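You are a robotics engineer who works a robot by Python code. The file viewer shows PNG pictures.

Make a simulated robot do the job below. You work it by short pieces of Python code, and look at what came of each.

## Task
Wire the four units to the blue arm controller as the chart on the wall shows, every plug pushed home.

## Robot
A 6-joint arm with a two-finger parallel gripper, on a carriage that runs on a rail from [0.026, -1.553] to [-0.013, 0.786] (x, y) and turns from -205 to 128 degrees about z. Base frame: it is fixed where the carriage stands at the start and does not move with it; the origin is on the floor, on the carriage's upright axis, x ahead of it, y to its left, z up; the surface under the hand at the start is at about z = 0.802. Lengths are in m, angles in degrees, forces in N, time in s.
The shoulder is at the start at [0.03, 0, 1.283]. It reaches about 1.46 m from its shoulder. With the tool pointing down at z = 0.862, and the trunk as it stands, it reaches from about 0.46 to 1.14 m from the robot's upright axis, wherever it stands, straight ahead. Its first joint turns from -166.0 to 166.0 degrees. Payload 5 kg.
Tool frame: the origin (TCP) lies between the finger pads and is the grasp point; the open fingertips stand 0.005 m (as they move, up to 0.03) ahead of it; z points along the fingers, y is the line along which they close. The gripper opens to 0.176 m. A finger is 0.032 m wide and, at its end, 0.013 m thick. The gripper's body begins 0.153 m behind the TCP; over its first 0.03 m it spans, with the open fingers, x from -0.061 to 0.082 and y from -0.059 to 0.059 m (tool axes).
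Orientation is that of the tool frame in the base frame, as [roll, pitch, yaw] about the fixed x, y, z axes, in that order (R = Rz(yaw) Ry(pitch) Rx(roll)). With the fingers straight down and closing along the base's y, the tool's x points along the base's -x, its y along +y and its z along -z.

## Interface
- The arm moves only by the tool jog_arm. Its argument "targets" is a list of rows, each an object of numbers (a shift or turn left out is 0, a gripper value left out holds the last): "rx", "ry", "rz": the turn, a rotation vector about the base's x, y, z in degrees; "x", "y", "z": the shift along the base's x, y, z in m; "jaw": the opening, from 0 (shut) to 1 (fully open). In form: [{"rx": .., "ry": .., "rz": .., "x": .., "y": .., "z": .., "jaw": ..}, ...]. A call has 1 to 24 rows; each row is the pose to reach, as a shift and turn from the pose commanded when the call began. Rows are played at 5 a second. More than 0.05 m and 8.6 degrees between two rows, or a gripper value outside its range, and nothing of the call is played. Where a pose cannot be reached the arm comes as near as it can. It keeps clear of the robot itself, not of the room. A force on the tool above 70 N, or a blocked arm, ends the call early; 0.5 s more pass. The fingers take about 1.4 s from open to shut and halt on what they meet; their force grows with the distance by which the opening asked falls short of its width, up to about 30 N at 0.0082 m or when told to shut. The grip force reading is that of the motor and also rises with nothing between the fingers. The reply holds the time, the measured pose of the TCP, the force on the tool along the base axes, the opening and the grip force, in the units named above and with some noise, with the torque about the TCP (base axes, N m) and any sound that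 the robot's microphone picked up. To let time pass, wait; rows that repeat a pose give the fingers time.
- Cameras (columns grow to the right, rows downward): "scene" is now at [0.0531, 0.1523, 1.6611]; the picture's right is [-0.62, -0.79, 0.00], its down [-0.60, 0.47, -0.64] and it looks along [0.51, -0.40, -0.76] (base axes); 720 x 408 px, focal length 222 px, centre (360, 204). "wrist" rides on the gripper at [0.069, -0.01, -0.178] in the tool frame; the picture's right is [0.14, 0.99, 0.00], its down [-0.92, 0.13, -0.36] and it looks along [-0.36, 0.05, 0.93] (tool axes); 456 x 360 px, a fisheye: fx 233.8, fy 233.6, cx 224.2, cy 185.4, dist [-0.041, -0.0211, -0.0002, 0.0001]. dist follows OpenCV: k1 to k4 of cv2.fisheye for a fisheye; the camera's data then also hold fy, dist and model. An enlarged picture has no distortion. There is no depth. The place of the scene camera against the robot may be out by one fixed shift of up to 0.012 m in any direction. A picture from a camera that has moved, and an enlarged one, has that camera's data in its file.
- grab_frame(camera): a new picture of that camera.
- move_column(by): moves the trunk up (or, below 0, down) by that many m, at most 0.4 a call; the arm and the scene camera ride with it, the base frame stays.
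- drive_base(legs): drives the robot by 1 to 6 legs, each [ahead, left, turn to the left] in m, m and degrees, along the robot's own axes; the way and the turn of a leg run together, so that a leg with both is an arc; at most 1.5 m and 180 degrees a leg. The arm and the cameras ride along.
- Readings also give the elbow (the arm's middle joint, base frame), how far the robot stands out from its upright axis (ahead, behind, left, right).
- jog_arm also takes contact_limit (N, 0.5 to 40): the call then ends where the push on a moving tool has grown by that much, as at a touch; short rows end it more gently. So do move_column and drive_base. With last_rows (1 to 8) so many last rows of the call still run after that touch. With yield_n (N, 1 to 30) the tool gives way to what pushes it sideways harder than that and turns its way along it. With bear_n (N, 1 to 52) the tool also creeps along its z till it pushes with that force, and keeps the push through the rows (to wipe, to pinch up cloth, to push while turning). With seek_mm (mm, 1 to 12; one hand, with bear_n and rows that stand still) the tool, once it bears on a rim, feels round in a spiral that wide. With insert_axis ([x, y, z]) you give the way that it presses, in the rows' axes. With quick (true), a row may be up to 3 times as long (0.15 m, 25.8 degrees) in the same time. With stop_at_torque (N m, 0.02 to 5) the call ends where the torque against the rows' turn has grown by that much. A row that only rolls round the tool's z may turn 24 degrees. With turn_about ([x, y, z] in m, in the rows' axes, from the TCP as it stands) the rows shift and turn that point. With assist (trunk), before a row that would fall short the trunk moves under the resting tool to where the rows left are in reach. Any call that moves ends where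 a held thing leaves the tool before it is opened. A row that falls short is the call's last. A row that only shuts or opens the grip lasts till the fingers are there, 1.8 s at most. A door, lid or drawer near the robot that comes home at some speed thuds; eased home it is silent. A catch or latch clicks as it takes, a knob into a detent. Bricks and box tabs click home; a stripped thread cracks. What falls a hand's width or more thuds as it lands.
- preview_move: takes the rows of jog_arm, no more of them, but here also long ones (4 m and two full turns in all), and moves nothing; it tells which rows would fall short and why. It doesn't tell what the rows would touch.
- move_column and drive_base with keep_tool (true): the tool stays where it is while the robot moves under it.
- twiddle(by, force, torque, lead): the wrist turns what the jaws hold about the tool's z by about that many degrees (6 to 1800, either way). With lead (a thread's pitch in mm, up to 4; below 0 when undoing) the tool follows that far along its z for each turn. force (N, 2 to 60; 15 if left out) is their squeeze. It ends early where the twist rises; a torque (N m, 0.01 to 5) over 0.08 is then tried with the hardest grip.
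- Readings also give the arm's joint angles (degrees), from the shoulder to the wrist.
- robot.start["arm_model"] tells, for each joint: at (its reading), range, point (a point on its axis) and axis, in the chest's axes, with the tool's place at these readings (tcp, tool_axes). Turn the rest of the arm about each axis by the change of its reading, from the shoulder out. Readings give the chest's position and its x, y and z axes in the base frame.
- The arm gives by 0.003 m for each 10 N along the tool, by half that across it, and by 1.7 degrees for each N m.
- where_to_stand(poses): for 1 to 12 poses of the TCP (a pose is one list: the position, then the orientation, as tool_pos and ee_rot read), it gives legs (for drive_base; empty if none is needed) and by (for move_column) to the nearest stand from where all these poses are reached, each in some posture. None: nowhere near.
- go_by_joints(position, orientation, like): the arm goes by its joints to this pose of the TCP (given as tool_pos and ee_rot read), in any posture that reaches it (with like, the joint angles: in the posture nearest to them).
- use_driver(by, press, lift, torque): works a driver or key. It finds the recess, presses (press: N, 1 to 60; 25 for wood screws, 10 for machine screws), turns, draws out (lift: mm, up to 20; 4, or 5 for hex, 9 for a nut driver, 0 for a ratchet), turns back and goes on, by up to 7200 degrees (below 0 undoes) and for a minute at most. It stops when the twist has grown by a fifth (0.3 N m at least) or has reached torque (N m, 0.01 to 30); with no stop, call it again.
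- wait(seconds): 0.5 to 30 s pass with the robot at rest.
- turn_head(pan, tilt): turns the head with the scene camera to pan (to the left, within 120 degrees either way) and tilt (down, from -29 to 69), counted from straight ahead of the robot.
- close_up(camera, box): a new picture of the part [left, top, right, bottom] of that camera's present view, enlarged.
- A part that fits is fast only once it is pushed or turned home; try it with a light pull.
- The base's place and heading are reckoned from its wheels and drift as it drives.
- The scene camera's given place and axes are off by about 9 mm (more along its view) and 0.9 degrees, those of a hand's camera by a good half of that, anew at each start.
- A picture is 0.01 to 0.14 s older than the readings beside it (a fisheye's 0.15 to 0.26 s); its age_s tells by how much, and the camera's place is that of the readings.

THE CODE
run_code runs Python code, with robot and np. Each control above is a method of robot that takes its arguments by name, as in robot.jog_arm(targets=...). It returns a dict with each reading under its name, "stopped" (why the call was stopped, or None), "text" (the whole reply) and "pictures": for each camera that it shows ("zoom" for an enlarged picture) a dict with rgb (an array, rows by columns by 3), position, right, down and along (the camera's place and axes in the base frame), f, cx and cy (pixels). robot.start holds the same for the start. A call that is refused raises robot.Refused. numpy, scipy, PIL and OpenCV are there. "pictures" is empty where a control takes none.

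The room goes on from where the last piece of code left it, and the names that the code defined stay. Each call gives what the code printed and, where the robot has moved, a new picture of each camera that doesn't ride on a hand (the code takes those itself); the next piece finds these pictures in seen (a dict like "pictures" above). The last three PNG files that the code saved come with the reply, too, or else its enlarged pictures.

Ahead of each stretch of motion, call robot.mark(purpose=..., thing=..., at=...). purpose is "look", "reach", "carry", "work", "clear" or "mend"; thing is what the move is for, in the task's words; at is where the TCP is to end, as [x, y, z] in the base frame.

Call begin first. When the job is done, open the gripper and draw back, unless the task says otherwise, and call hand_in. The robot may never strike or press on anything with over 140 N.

Request:
begin()

```text
The code runs in /workdir/runs/start0.
t: 0.0
tool_pos: [0.5499, -0.5196, 1.1117]
ee_rot: [180.0, -0.1, -180.0]
contact_force: [0.6, 0.8, 0.5]
ft_torque: [0.05, -0.01, 0.01]
opening: 0.1761
finger_force: 0.1
joint angles: [45.0, 35.1, 0.0, 107.0, 0.0, 37.9, -45.0]
elbow: [0.3189, -0.2895, 1.7908]
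trunk travel left (down, up): [-0.25, 0.1]
robot x, y, heading: [0.0035, 0.0003, 0.2]
stands out: [0.622, 0.247, 1.019, 1.785]
chest position: [0.0011, 0.0002, 1.2823]
chest axes: [[1.0, 0.0, 0.0], [0.0, 1.0, 0.0], [0.0, 0.0, 1.0]]
head pan, tilt: [-38.3, 49.9]
at 0 s; pictures: scene
```

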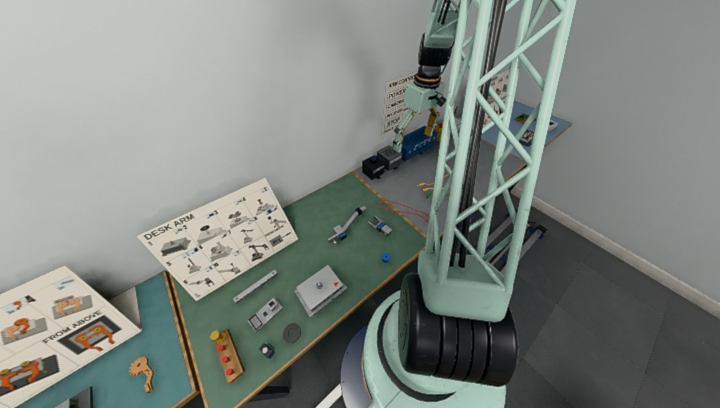

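```python
from PIL import Image
import cv2, json
print({k:v for k,v in robot.start.items() if k not in('pictures','text')})
def save(p,name,scale=1):
    im=Image.fromarray(p['rgb'].astype(np.uint8))
    if scale!=1: im=im.resize((int(im.width*scale),int(im.height*scale)),Image.LANCZOS)
    im.save(name)
def meta(p): return {k:v for k,v in p.items() if k!='rgb'}
r=robot.grab_frame(camera='wrist'); print(r['text']); w=r['pictures']['wrist']; print(meta(w)); save(w,'w.png',2)
r=robot.close_up(camera='scene',box=[340,60,580,240]); z=r['pictures']['zoom']; print(meta(z), z['rgb'].shape); save(z,'z.png')
```

```text
{'stopped': None, 't': 0.0, 'tool_pos': [0.5499, -0.5196, 1.1117], 'ee_rot': [180.0, -0.1, -180.0], 'contact_force': [0.6, 0.8, 0.5], 'ft_torque': [0.05, -0.01, 0.01], 'opening': 0.1761, 'finger_force': 0.1, 'joint angles': [45.0, 35.1, 0.0, 107.0, 0.0, 37.9, -45.0], 'elbow': [0.3189, -0.2895, 1.7908], 'trunk travel left (down, up)': [-0.25, 0.1], 'robot x, y, heading': [0.0035, 0.0003, 0.2], 'stands out': [0.622, 0.247, 1.019, 1.785], 'chest position': [0.0011, 0.0002, 1.2823], 'chest axes': [[1.0, 0.0, 0.0], [0.0, 1.0, 0.0], [0.0, 0.0, 1.0]], 'head pan, tilt': [-38.3, 49.9], 'arm_model': {'at': [45.0, 35.1, 0.0, 106.96, -0.01, 37.94, -44.99], 'range': [[-164.0, 164.0], [-84.0, 118.0], [0.0, 0.0], [2.0, 147.0], [-164.0, 164.0], [-115.0, 115.0], [-172.0, 172.0]], 'point': [[0.03, 0.0, -0.178], [0.03, 0.0, 0.0], [0.1092, -0.0792, 0.1594], [0.3202, -0.2902, 0.5056], [0.4107, -0.3807, 0.4146], [0.5498, -0.5198, 0.1623], [0.5498, -0.5198, 0.0923]], 'axis': [[0.0, 0.0, -1.0], [0.7071, 0.7071, 0.0], [0.0, 0.0, 0.0], [0.7071, 0.7071, 0.0], [0.4348, -0.4348, -0.7886], [0.707, 0.7072, -0.0001], [0.0, -0.0001, -1.0]], 'slides': [False, False, False, False, False, False, False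], 'tcp': [0.5498, -0.5198, -0.1707], 'tool_axes': [[-1.0, 0.0, 0.0], [0.0, 1.0, -0.0001], [0.0, -0.0001, -1.0]]}}
taken
{'position': array([ 0.4806, -0.5295,  1.2907]), 'right': array([-1.391e-01,  9.903e-01,  2.000e-04]), 'down': array([0.9237, 0.1296, 0.3607]), 'along': array([ 0.3571,  0.0504, -0.9327]), 'f': 233.8, 'cx': 224.2, 'cy': 185.4, 'fy': 233.6, 'dist': array([-0.041 , -0.0211, -0.0002,  0.0001]), 'model': 'fisheye', 'age_s': 0.18}
{'position': array([0.0531, 0.1523, 1.6611]), 'right': array([-0.6195, -0.785 ,  0.    ]), 'down': array([-0.6002,  0.4736, -0.6446]), 'along': array([ 0.506 , -0.3993, -0.7645]), 'f': 503.7, 'cx': 133.3, 'cy': 326.4, 'age_s': 0.099} (408, 720, 3)
at 0 s; pictures: w.png, z.png
```

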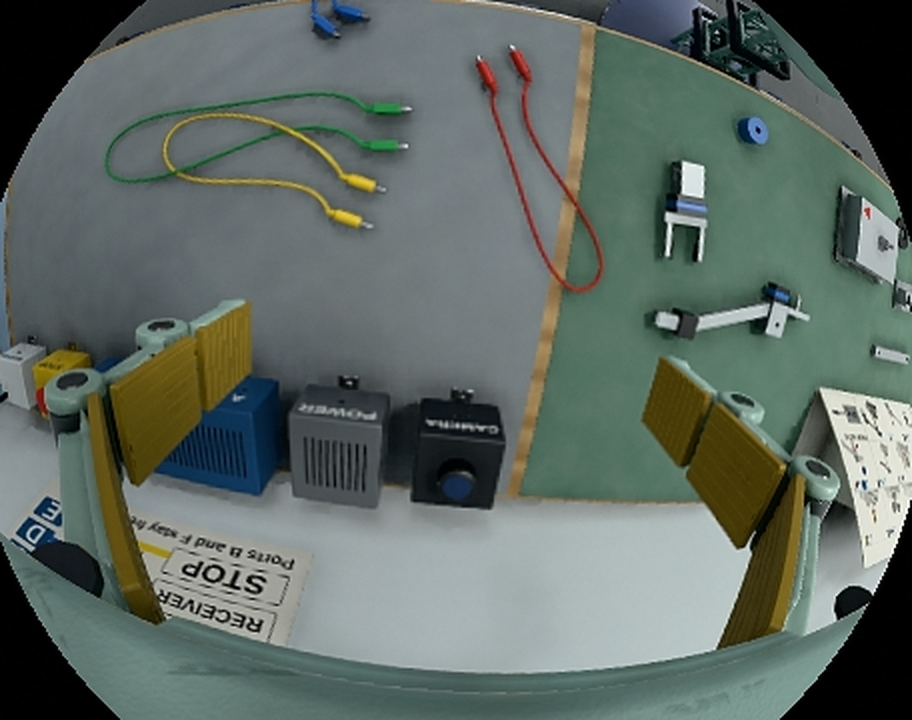

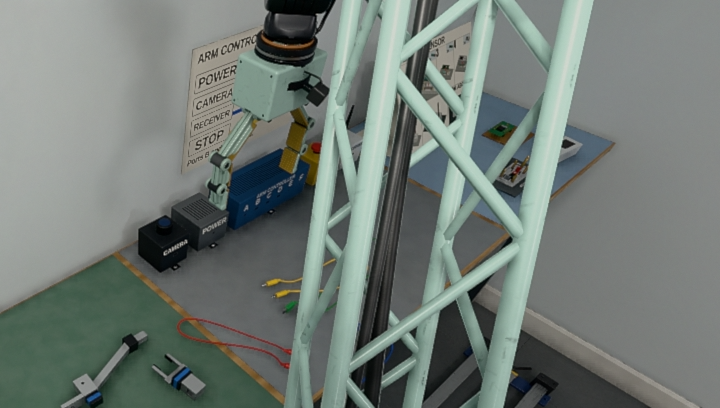

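```python
def cu(cam,box,name=None,scale=1,rot=False):
    r=robot.close_up(camera=cam,box=[int(b) for b in box]); z=r['pictures']['zoom']
    if name:
        im=Image.fromarray(z['rgb'].astype(np.uint8))
        if scale!=1: im=im.resize((int(im.width*scale),int(im.height*scale)),Image.LANCZOS)
        if rot: im=im.rotate(180)
        im.save(name)
    return z
z1=cu('scene',[350,115,470,183],'a.png',2)
z2=cu('scene',[360,70,480,138],'b.png',2)
z3=cu('wrist',[0,150,200,330],'c.png',2,True)
print(meta(z3),z3['rgb'].shape)
```

```text
{'position': array([ 0.4806, -0.5295,  1.2907]), 'right': array([-1.391e-01,  9.903e-01,  2.000e-04]), 'down': array([0.9237, 0.1296, 0.3607]), 'along': array([ 0.3571,  0.0504, -0.9327]), 'f': 189.0, 'cx': 405.1, 'cy': 50.5, 'age_s': 0.18} (456, 456, 3)
at 0 s; pictures: a.png, b.png, c.png
```

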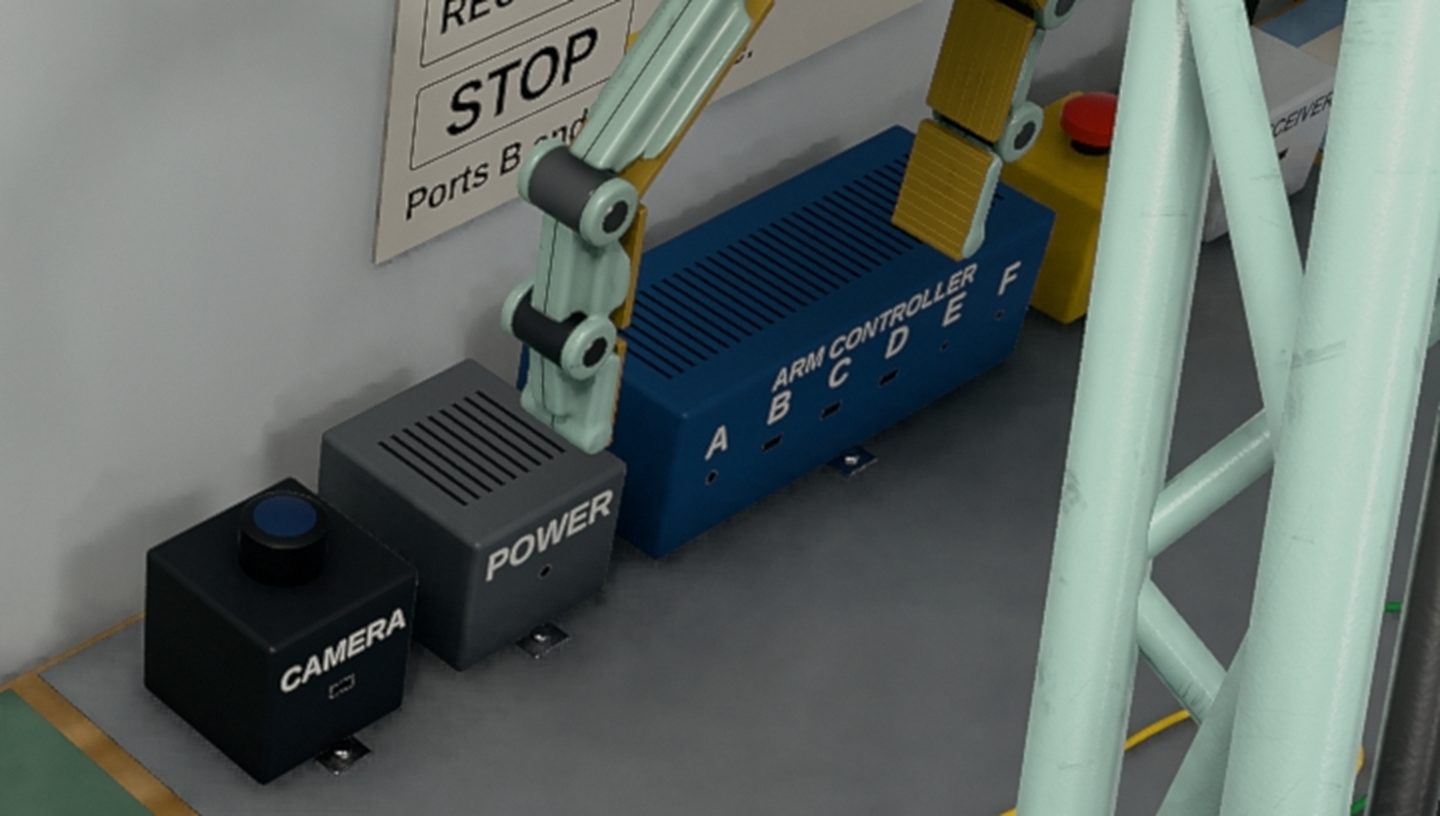

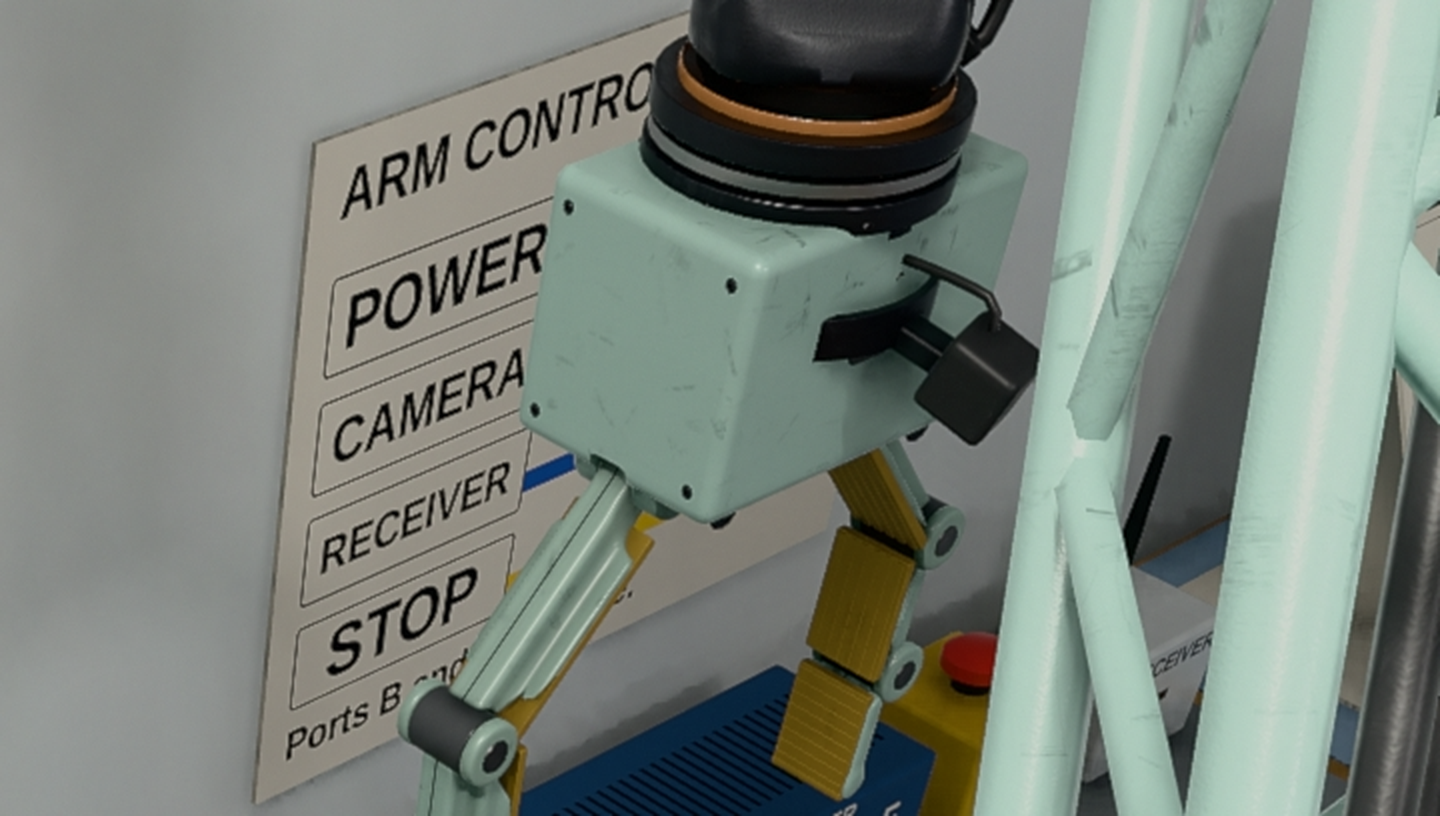

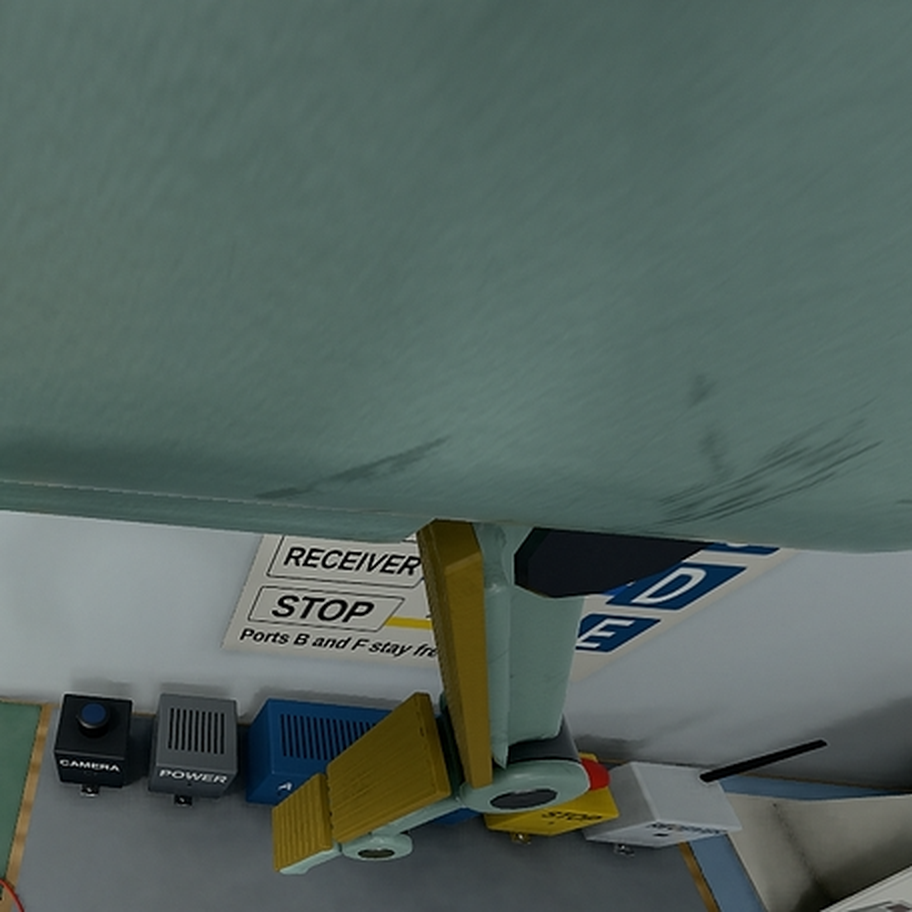

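```python
from scipy.spatial.transform import Rotation as Rot
def ray(p,u,v):
    if p.get('model')=='fisheye':
        K=np.array([[p['f'],0,p['cx']],[0,p['fy'],p['cy']],[0,0,1]])
        x=(u-p['cx'])/p['f']; y=(v-p['cy'])/p['fy']; td=np.hypot(x,y); th=td; k=p['dist']
        for _ in range(30):
            f=th*(1+k[0]*th**2+k[1]*th**4+k[2]*th**6+k[3]*th**8)-td
            th-=f/(1+3*k[0]*th**2+5*k[1]*th**4+7*k[2]*th**6+9*k[3]*th**8)
        d=np.array([x/td*np.sin(th),y/td*np.sin(th),np.cos(th)])
    else:
        d=np.array([(u-p['cx'])/p['f'],(v-p['cy'])/p['f'],1.])
    d=d[0]*np.array(p['right'])+d[1]*np.array(p['down'])+d[2]*np.array(p['along'])
    return d/np.linalg.norm(d)
def onz(p,u,v,z=0.802):
    d=ray(p,u,v); o=np.array(p['position']); return o+d*(z-o[2])/d[2]
def onplane(p,u,v,P0,n):
    d=ray(p,u,v); o=np.array(p['position']); return o+d*np.dot(np.array(P0)-o,n)/np.dot(d,n)
def proj(p,X):
    d=np.array(X)-np.array(p['position']); c=np.array([d@p['right'],d@p['down'],d@p['along']])
    if p.get('model')=='fisheye':
        r=np.hypot(c[0],c[1]); th=np.arctan2(r,c[2]); k=p['dist']
        td=th*(1+k[0]*th**2+k[1]*th**4+k[2]*th**6+k[3]*th**8)
        return np.array([p['cx']+p['f']*td*c[0]/r,p['cy']+p['fy']*td*c[1]/r])
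    return np.array([p['cx']+p['f']*c[0]/c[2],p['cy']+p['f']*c[1]/c[2]])
np.set_printoptions(precision=4,suppress=True,linewidth=150)
w0=w
for n,(u,v) in dict(red1=(487,75),red2=(520,63),g1=(385,108),g2=(383,146),y1=(360,182),y2=(346,217),b1=(322,22),b2=(347,12),camfoot=(461,396),powfoot=(348,382),tabl=(588,25),tabr=(515,495),gloop=(106,160),rloop=(582,291)).items():
    print(n,onz(w0,u/2,v/2,0.807))
for n,(u,v) in dict(camfoot=(343,755),powfoot=(543,638),ctrlfoot=(852,460),ctrlL=(657,557),ctrlR=(1008,362),stopL=(1068,322),camL=(264,783),camR=(402,708),wall=(140,615)).items():
    print(n,onz(z1,u/2,v/2,0.802))
z=cu('wrist',[140,30,220,125],'a.png',2,True)
z=cu('wrist',[215,5,285,70],'b.png',2,True)
z=cu('wrist',[135,0,205,50],'c.png',2,True)
```

```text
red1 [ 0.3377 -0.5094  0.807 ]
red2 [ 0.316  -0.4774  0.807 ]
g1 [ 0.3892 -0.6077  0.807 ]
g2 [ 0.4315 -0.6036  0.807 ]
y1 [ 0.4722 -0.6223  0.807 ]
y2 [ 0.5107 -0.6326  0.807 ]
b1 [ 0.2826 -0.6957  0.807 ]
b2 [ 0.2693 -0.6696  0.807 ]
camfoot [ 0.6942 -0.4849  0.807 ]
powfoot [ 0.6953 -0.6148  0.807 ]
tabl [ 0.2436 -0.4088  0.807 ]
tabr [ 0.8236 -0.3947  0.807 ]
gloop [ 0.4364 -0.9852  0.807 ]
rloop [ 0.5538 -0.3729  0.807 ]
camfoot [ 0.7074 -0.4969  0.802 ]
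powfoot [ 0.7093 -0.6283  0.802 ]
ctrlfoot [ 0.7109 -0.8533  0.802 ]
ctrlL [ 0.7182 -0.7164  0.802 ]
ctrlR [ 0.7166 -0.985   0.802 ]
stopL [ 0.7203 -1.0403  0.802 ]
camL [ 0.7159 -0.4557  0.802 ]
camR [ 0.7144 -0.5404  0.802 ]
wall [ 0.8444 -0.4847  0.802 ]
at 0 s; pictures: a.png, b.png, c.png
```

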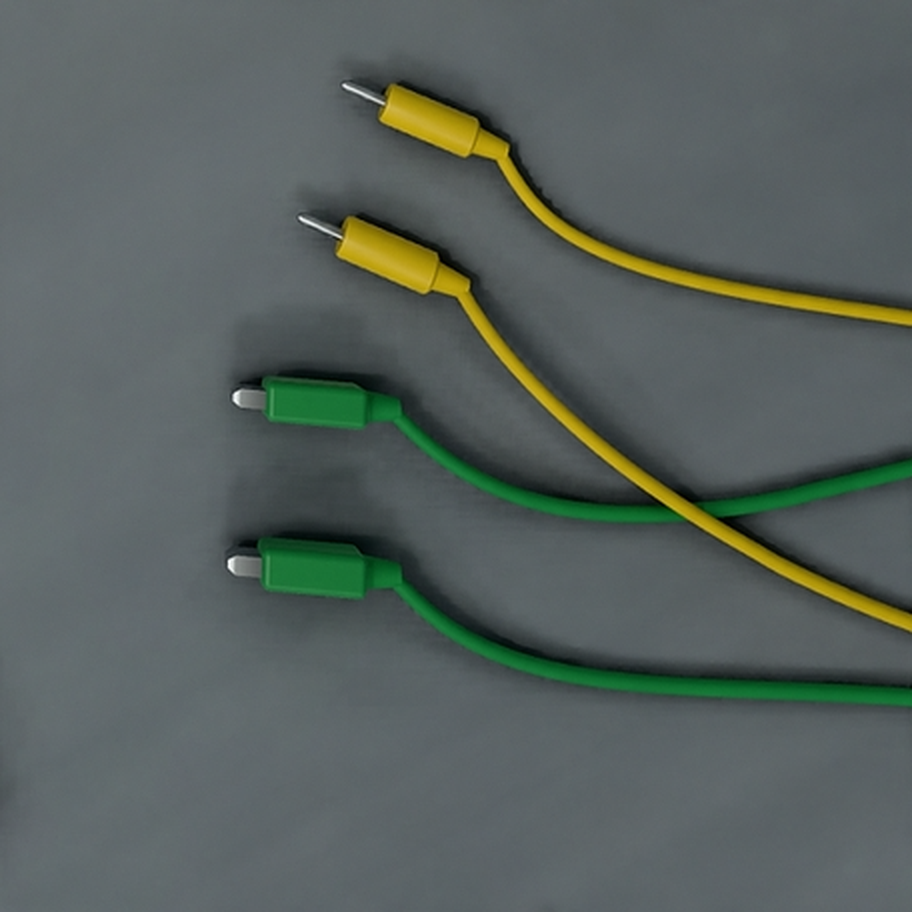

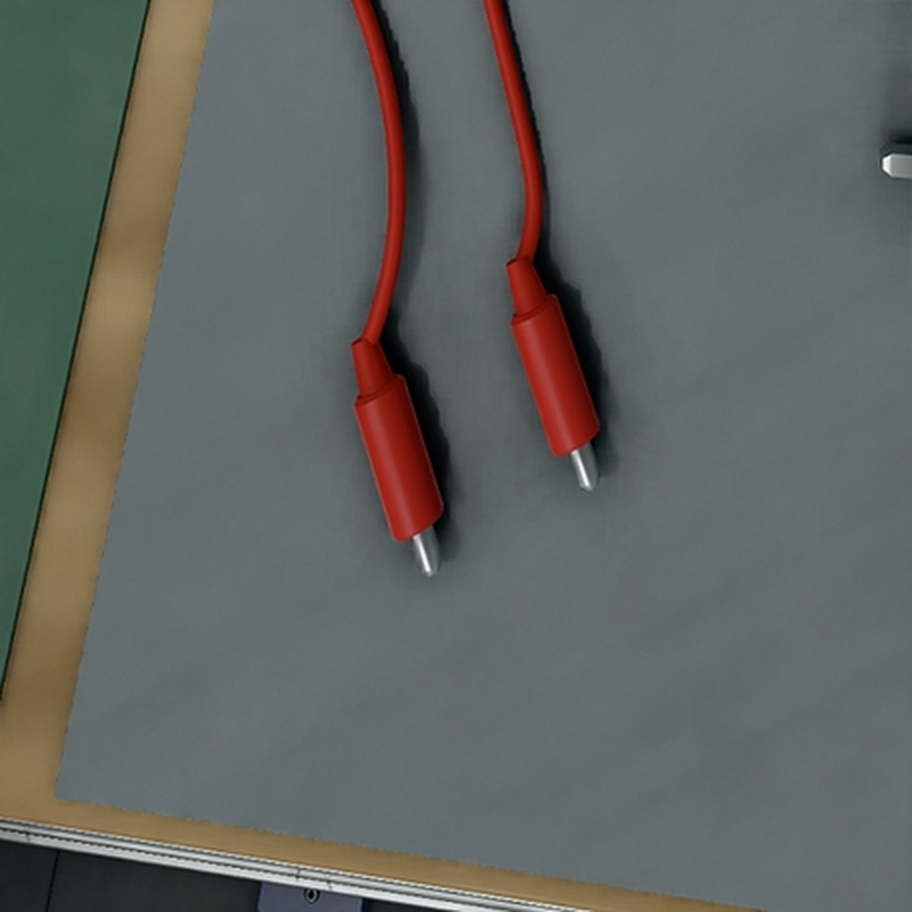

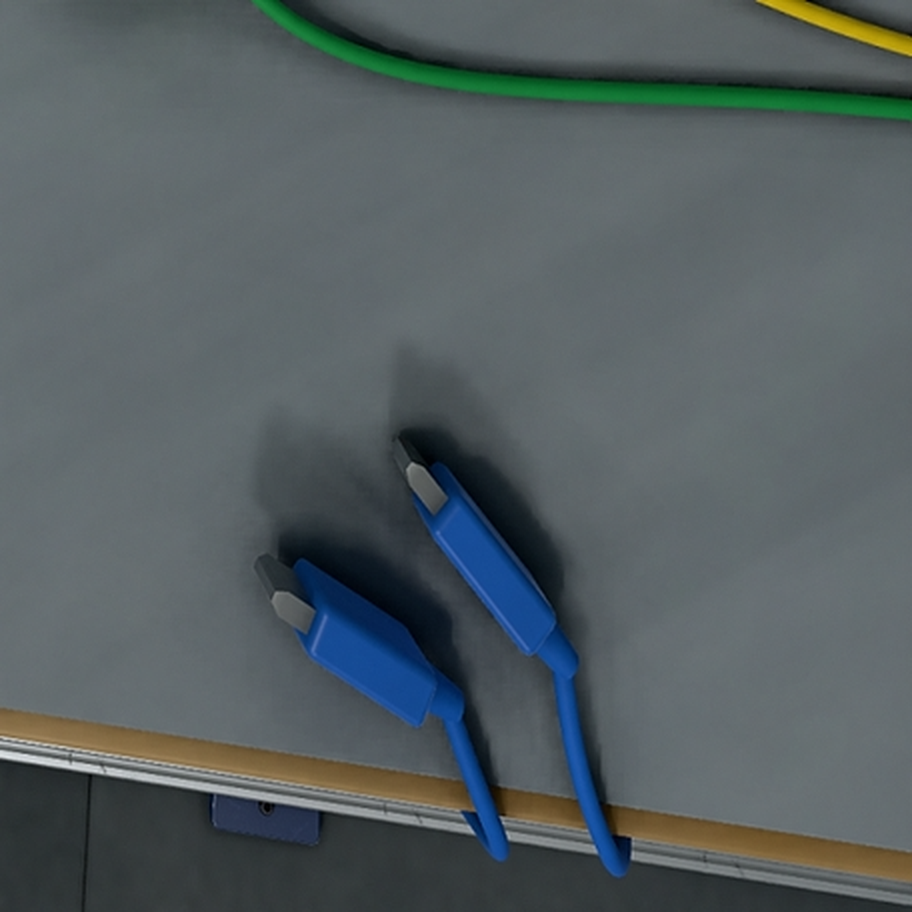

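```python
zg=cu('wrist',[172,42,216,86],'a.png',2,True); print(meta(zg))
zb=cu('wrist',[148,0,192,30],'b.png',2,True); print(meta(zb))
zs=cu('scene',[405,175,445,205],'c.png',2); print(meta(zs))
```

```text
{'position': array([ 0.4806, -0.5295,  1.2907]), 'right': array([-0.1391,  0.9903,  0.0002]), 'down': array([0.9237, 0.1296, 0.3607]), 'along': array([ 0.3571,  0.0504, -0.9327]), 'f': 1604.8, 'cx': 474.4, 'cy': 1191.0, 'age_s': 0.18}
{'position': array([ 0.4806, -0.5295,  1.2907]), 'right': array([-0.1391,  0.9903,  0.0002]), 'down': array([0.9237, 0.1296, 0.3607]), 'along': array([ 0.3571,  0.0504, -0.9327]), 'f': 1313.0, 'cx': 653.7, 'cy': 1532.0, 'age_s': 0.18}
{'position': array([0.0531, 0.1523, 1.6611]), 'right': array([-0.6195, -0.785 ,  0.    ]), 'down': array([-0.6002,  0.4736, -0.6446]), 'along': array([ 0.506 , -0.3993, -0.7645]), 'f': 3022.0, 'cx': -524.0, 'cy': 394.4, 'age_s': 0.099}
at 0 s; pictures: a.png, b.png, c.png
```

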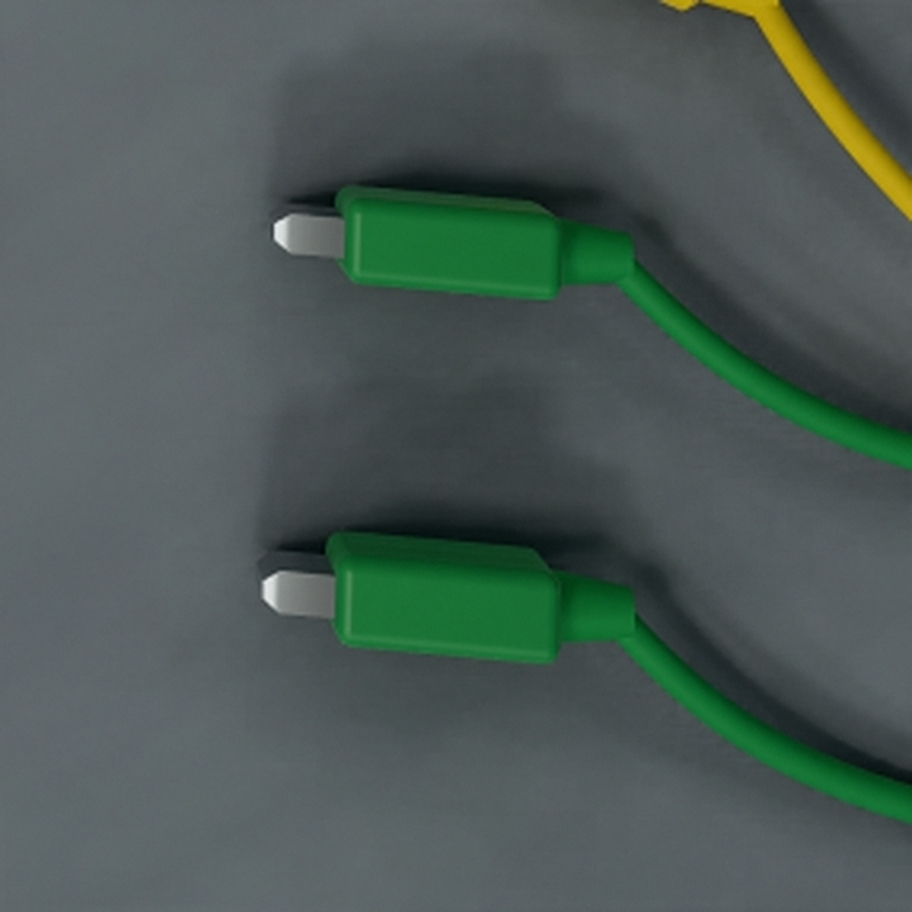

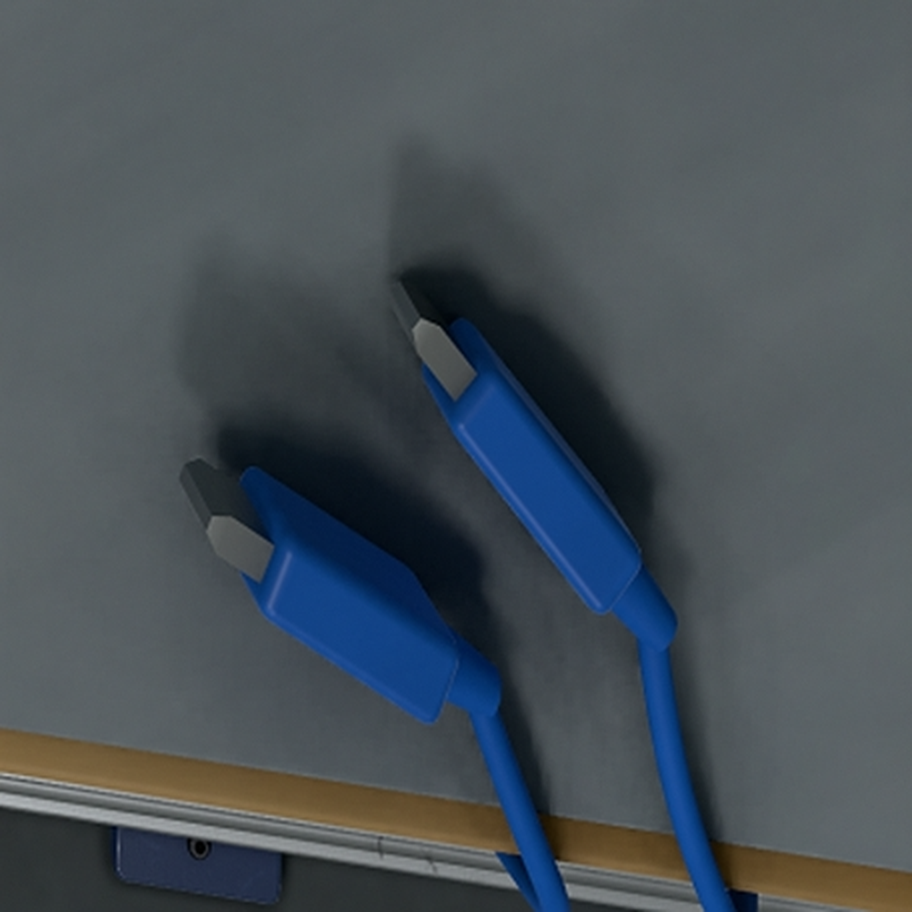

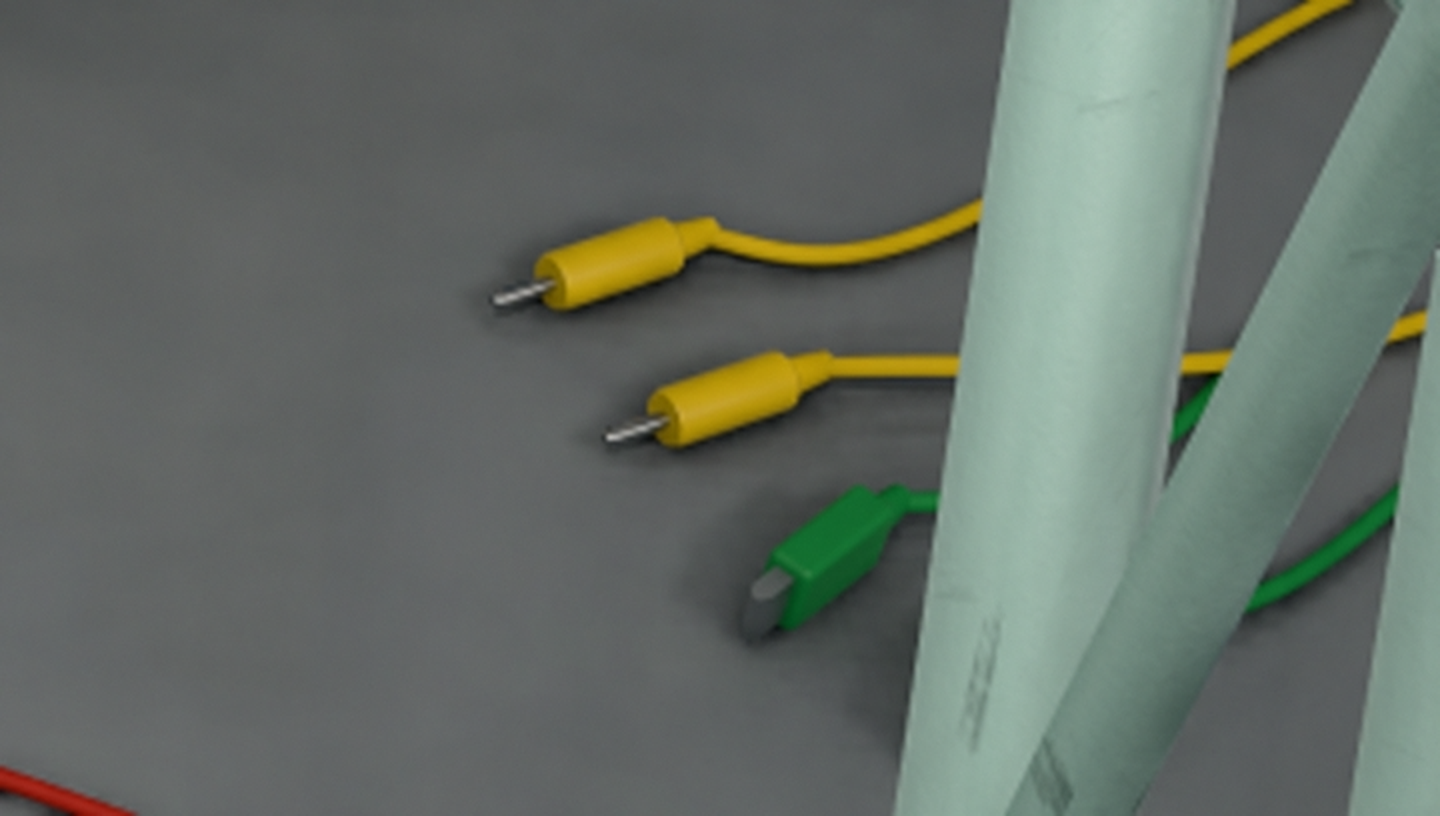

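```python
za=cu('scene',[368,158,400,180],'a.png',2); print(meta(za))
zb_=cu('scene',[404,138,440,162],'b.png',2); print(meta(zb_))
zc=cu('wrist',[205,185,255,230],'c.png',2,True)
```

```text
{'position': array([0.0531, 0.1523, 1.6611]), 'right': array([-0.6195, -0.785 ,  0.    ]), 'down': array([-0.6002,  0.4736, -0.6446]), 'along': array([ 0.506 , -0.3993, -0.7645]), 'f': 3555.3, 'cx': -24.0, 'cy': 764.0, 'age_s': 0.099}
{'position': array([0.0531, 0.1523, 1.6611]), 'right': array([-0.6195, -0.785 ,  0.    ]), 'down': array([-0.6002,  0.4736, -0.6446]), 'along': array([ 0.506 , -0.3993, -0.7645]), 'f': 3555.3, 'cx': -632.0, 'cy': 1068.0, 'age_s': 0.099}
at 0 s; pictures: a.png, b.png, c.png
```

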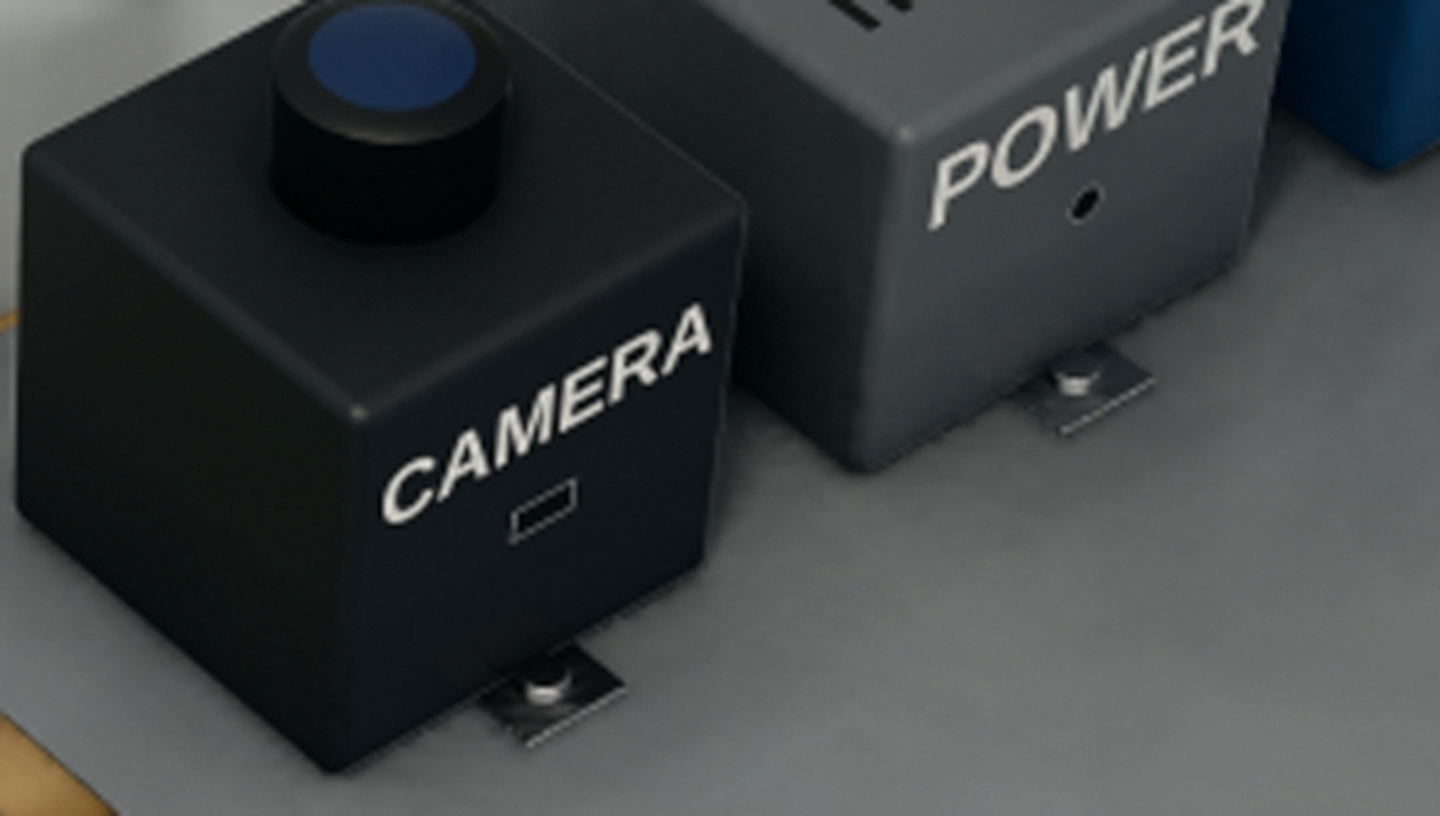

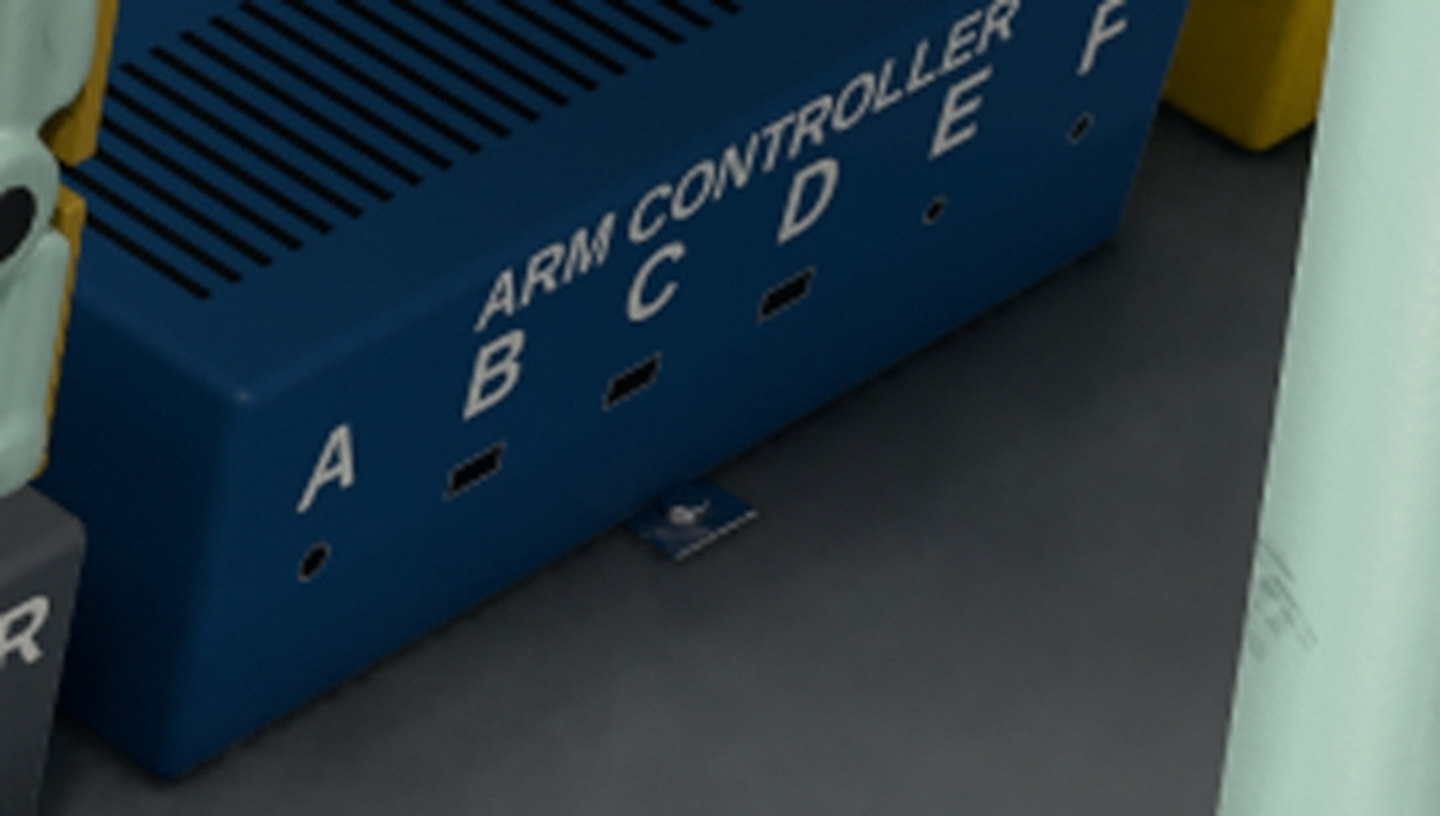

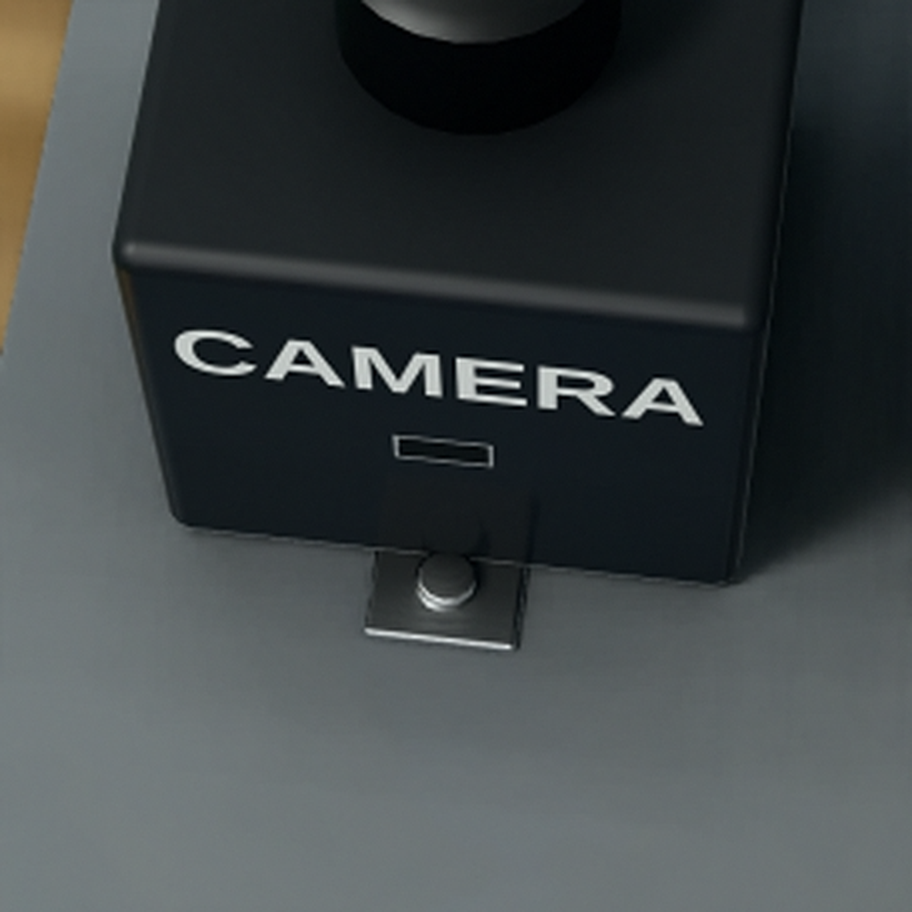

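```python
def R2(u,v,z,scale=2): # pixel in rotated, scaled picture -> original
    H,W=z['rgb'].shape[:2]
    return (W-1-(u-0.5*(scale-1))/scale, H-1-(v-0.5*(scale-1))/scale)
a=onz(zc,*R2(180,525,zc)); b=onz(zc,*R2(735,584,zc)); print(a,b)
xf=(a[0]+b[0])/2
for uv in [(394,435),(493,446),(492,467),(397,457),(130,250),(750,320)]:
    print(uv,onplane(zc,*R2(*uv,zc),[xf,0,0],[1,0,0]))
a=onz(zb_,170/2,778/2); b=onz(zb_,1112/2,243/2); print(a,b)
for n,uv in dict(A=(314,562),B=(476,469),C=(632,381),D=(786,294),E=(934,210),F=(1080,128),top=(243,398)).items():
    print(n,onplane(zb_,uv[0]/2,uv[1]/2,[0.7175,0,0],[1,0,0]))
for zz in (0.822,):
  for uv in [(343,197),(558,217),(556,298),(345,282)]:
    print(onz(zg,*R2(*uv,zg),zz))
for uv in [(345,186),(535,203),(335,533),(535,548)]: print('bottom',onz(zg,*R2(*uv,zg),0.803))
for uv in [(338,558),(558,573),(556,662),(338,645)]: print(onz(zg,*R2(*uv,zg),0.822))
for uv,zz in [((478,368),.822),((452,420),.822),((640,552),.822),((602,615),.822),((462,318),.803),((285,540),.822),((250,467),.803)]: print(uv,onz(zb,*R2(*uv,zb),zz))
```

```text
[ 0.7032 -0.4401  0.802 ] [ 0.7052 -0.5285  0.802 ]
(394, 435) [ 0.7042 -0.4759  0.8411]
(493, 446) [ 0.7042 -0.4907  0.8416]
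(492, 467) [ 0.7042 -0.4904  0.8346]
(397, 457) [ 0.7042 -0.4761  0.8339]
(130, 250) [ 0.7042 -0.4416  0.8867]
(750, 320) [ 0.7042 -0.5261  0.8885]
[ 0.717  -0.7157  0.802 ] [ 0.7179 -0.9891  0.802 ]
A [ 0.7175 -0.7466  0.8371]
B [ 0.7175 -0.7903  0.838 ]
C [ 0.7175 -0.8335  0.8385]
D [ 0.7175 -0.8773  0.839 ]
E [ 0.7175 -0.9204  0.8396]
F [ 0.7175 -0.964   0.8399]
top [ 0.7175 -0.716   0.8877]
[ 0.436  -0.5858  0.822 ]
[ 0.4376 -0.6137  0.822 ]
[ 0.4282 -0.6142  0.822 ]
[ 0.4263 -0.587   0.822 ]
bottom [ 0.4356 -0.5882  0.803 ]
bottom [ 0.4371 -0.614   0.803 ]
bottom [ 0.3949 -0.5909  0.803 ]
bottom [ 0.3968 -0.617   0.803 ]
[ 0.3955 -0.5891  0.822 ]
[ 0.3978 -0.6166  0.822 ]
[ 0.3882 -0.6171  0.822 ]
[ 0.3862 -0.59    0.822 ]
(478, 368) [ 0.3034 -0.6775  0.822 ]
(452, 420) [ 0.2973 -0.6741  0.822 ]
(640, 552) [ 0.2867 -0.6999  0.822 ]
(602, 615) [ 0.2793 -0.6947  0.822 ]
(462, 318) [ 0.3017 -0.6811  0.803 ]
(285, 540) [ 0.2812 -0.6517  0.822 ]
(250, 467) [ 0.2805 -0.6513  0.803 ]
at 0 s; pictures: none, as the robot has not moved
```

```python
z=cu('wrist',[280,0,420,70],'a.png',2,True)
z=cu('scene',[260,250,540,408],'b.png',2)
z=cu('scene',[440,170,580,280],'c.png',2)
P=[[0.275,-0.66,0.835,180,0,-110],[0.29,-0.69,0.835,180,0,-125],[0.316,-0.477,0.835,180,0,25],[0.685,-0.483,0.86,180,0,180],[0.685,-1.22,0.86,180,0,180],[0.51,-0.63,0.835,180,0,-108]]
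print(robot.where_to_stand(poses=P)['text'])
```

```text
legs: [[0.0166, -0.9935, 0.0]]
by: 0.1
at 0 s; pictures: scene, a.png, b.png, c.png
```

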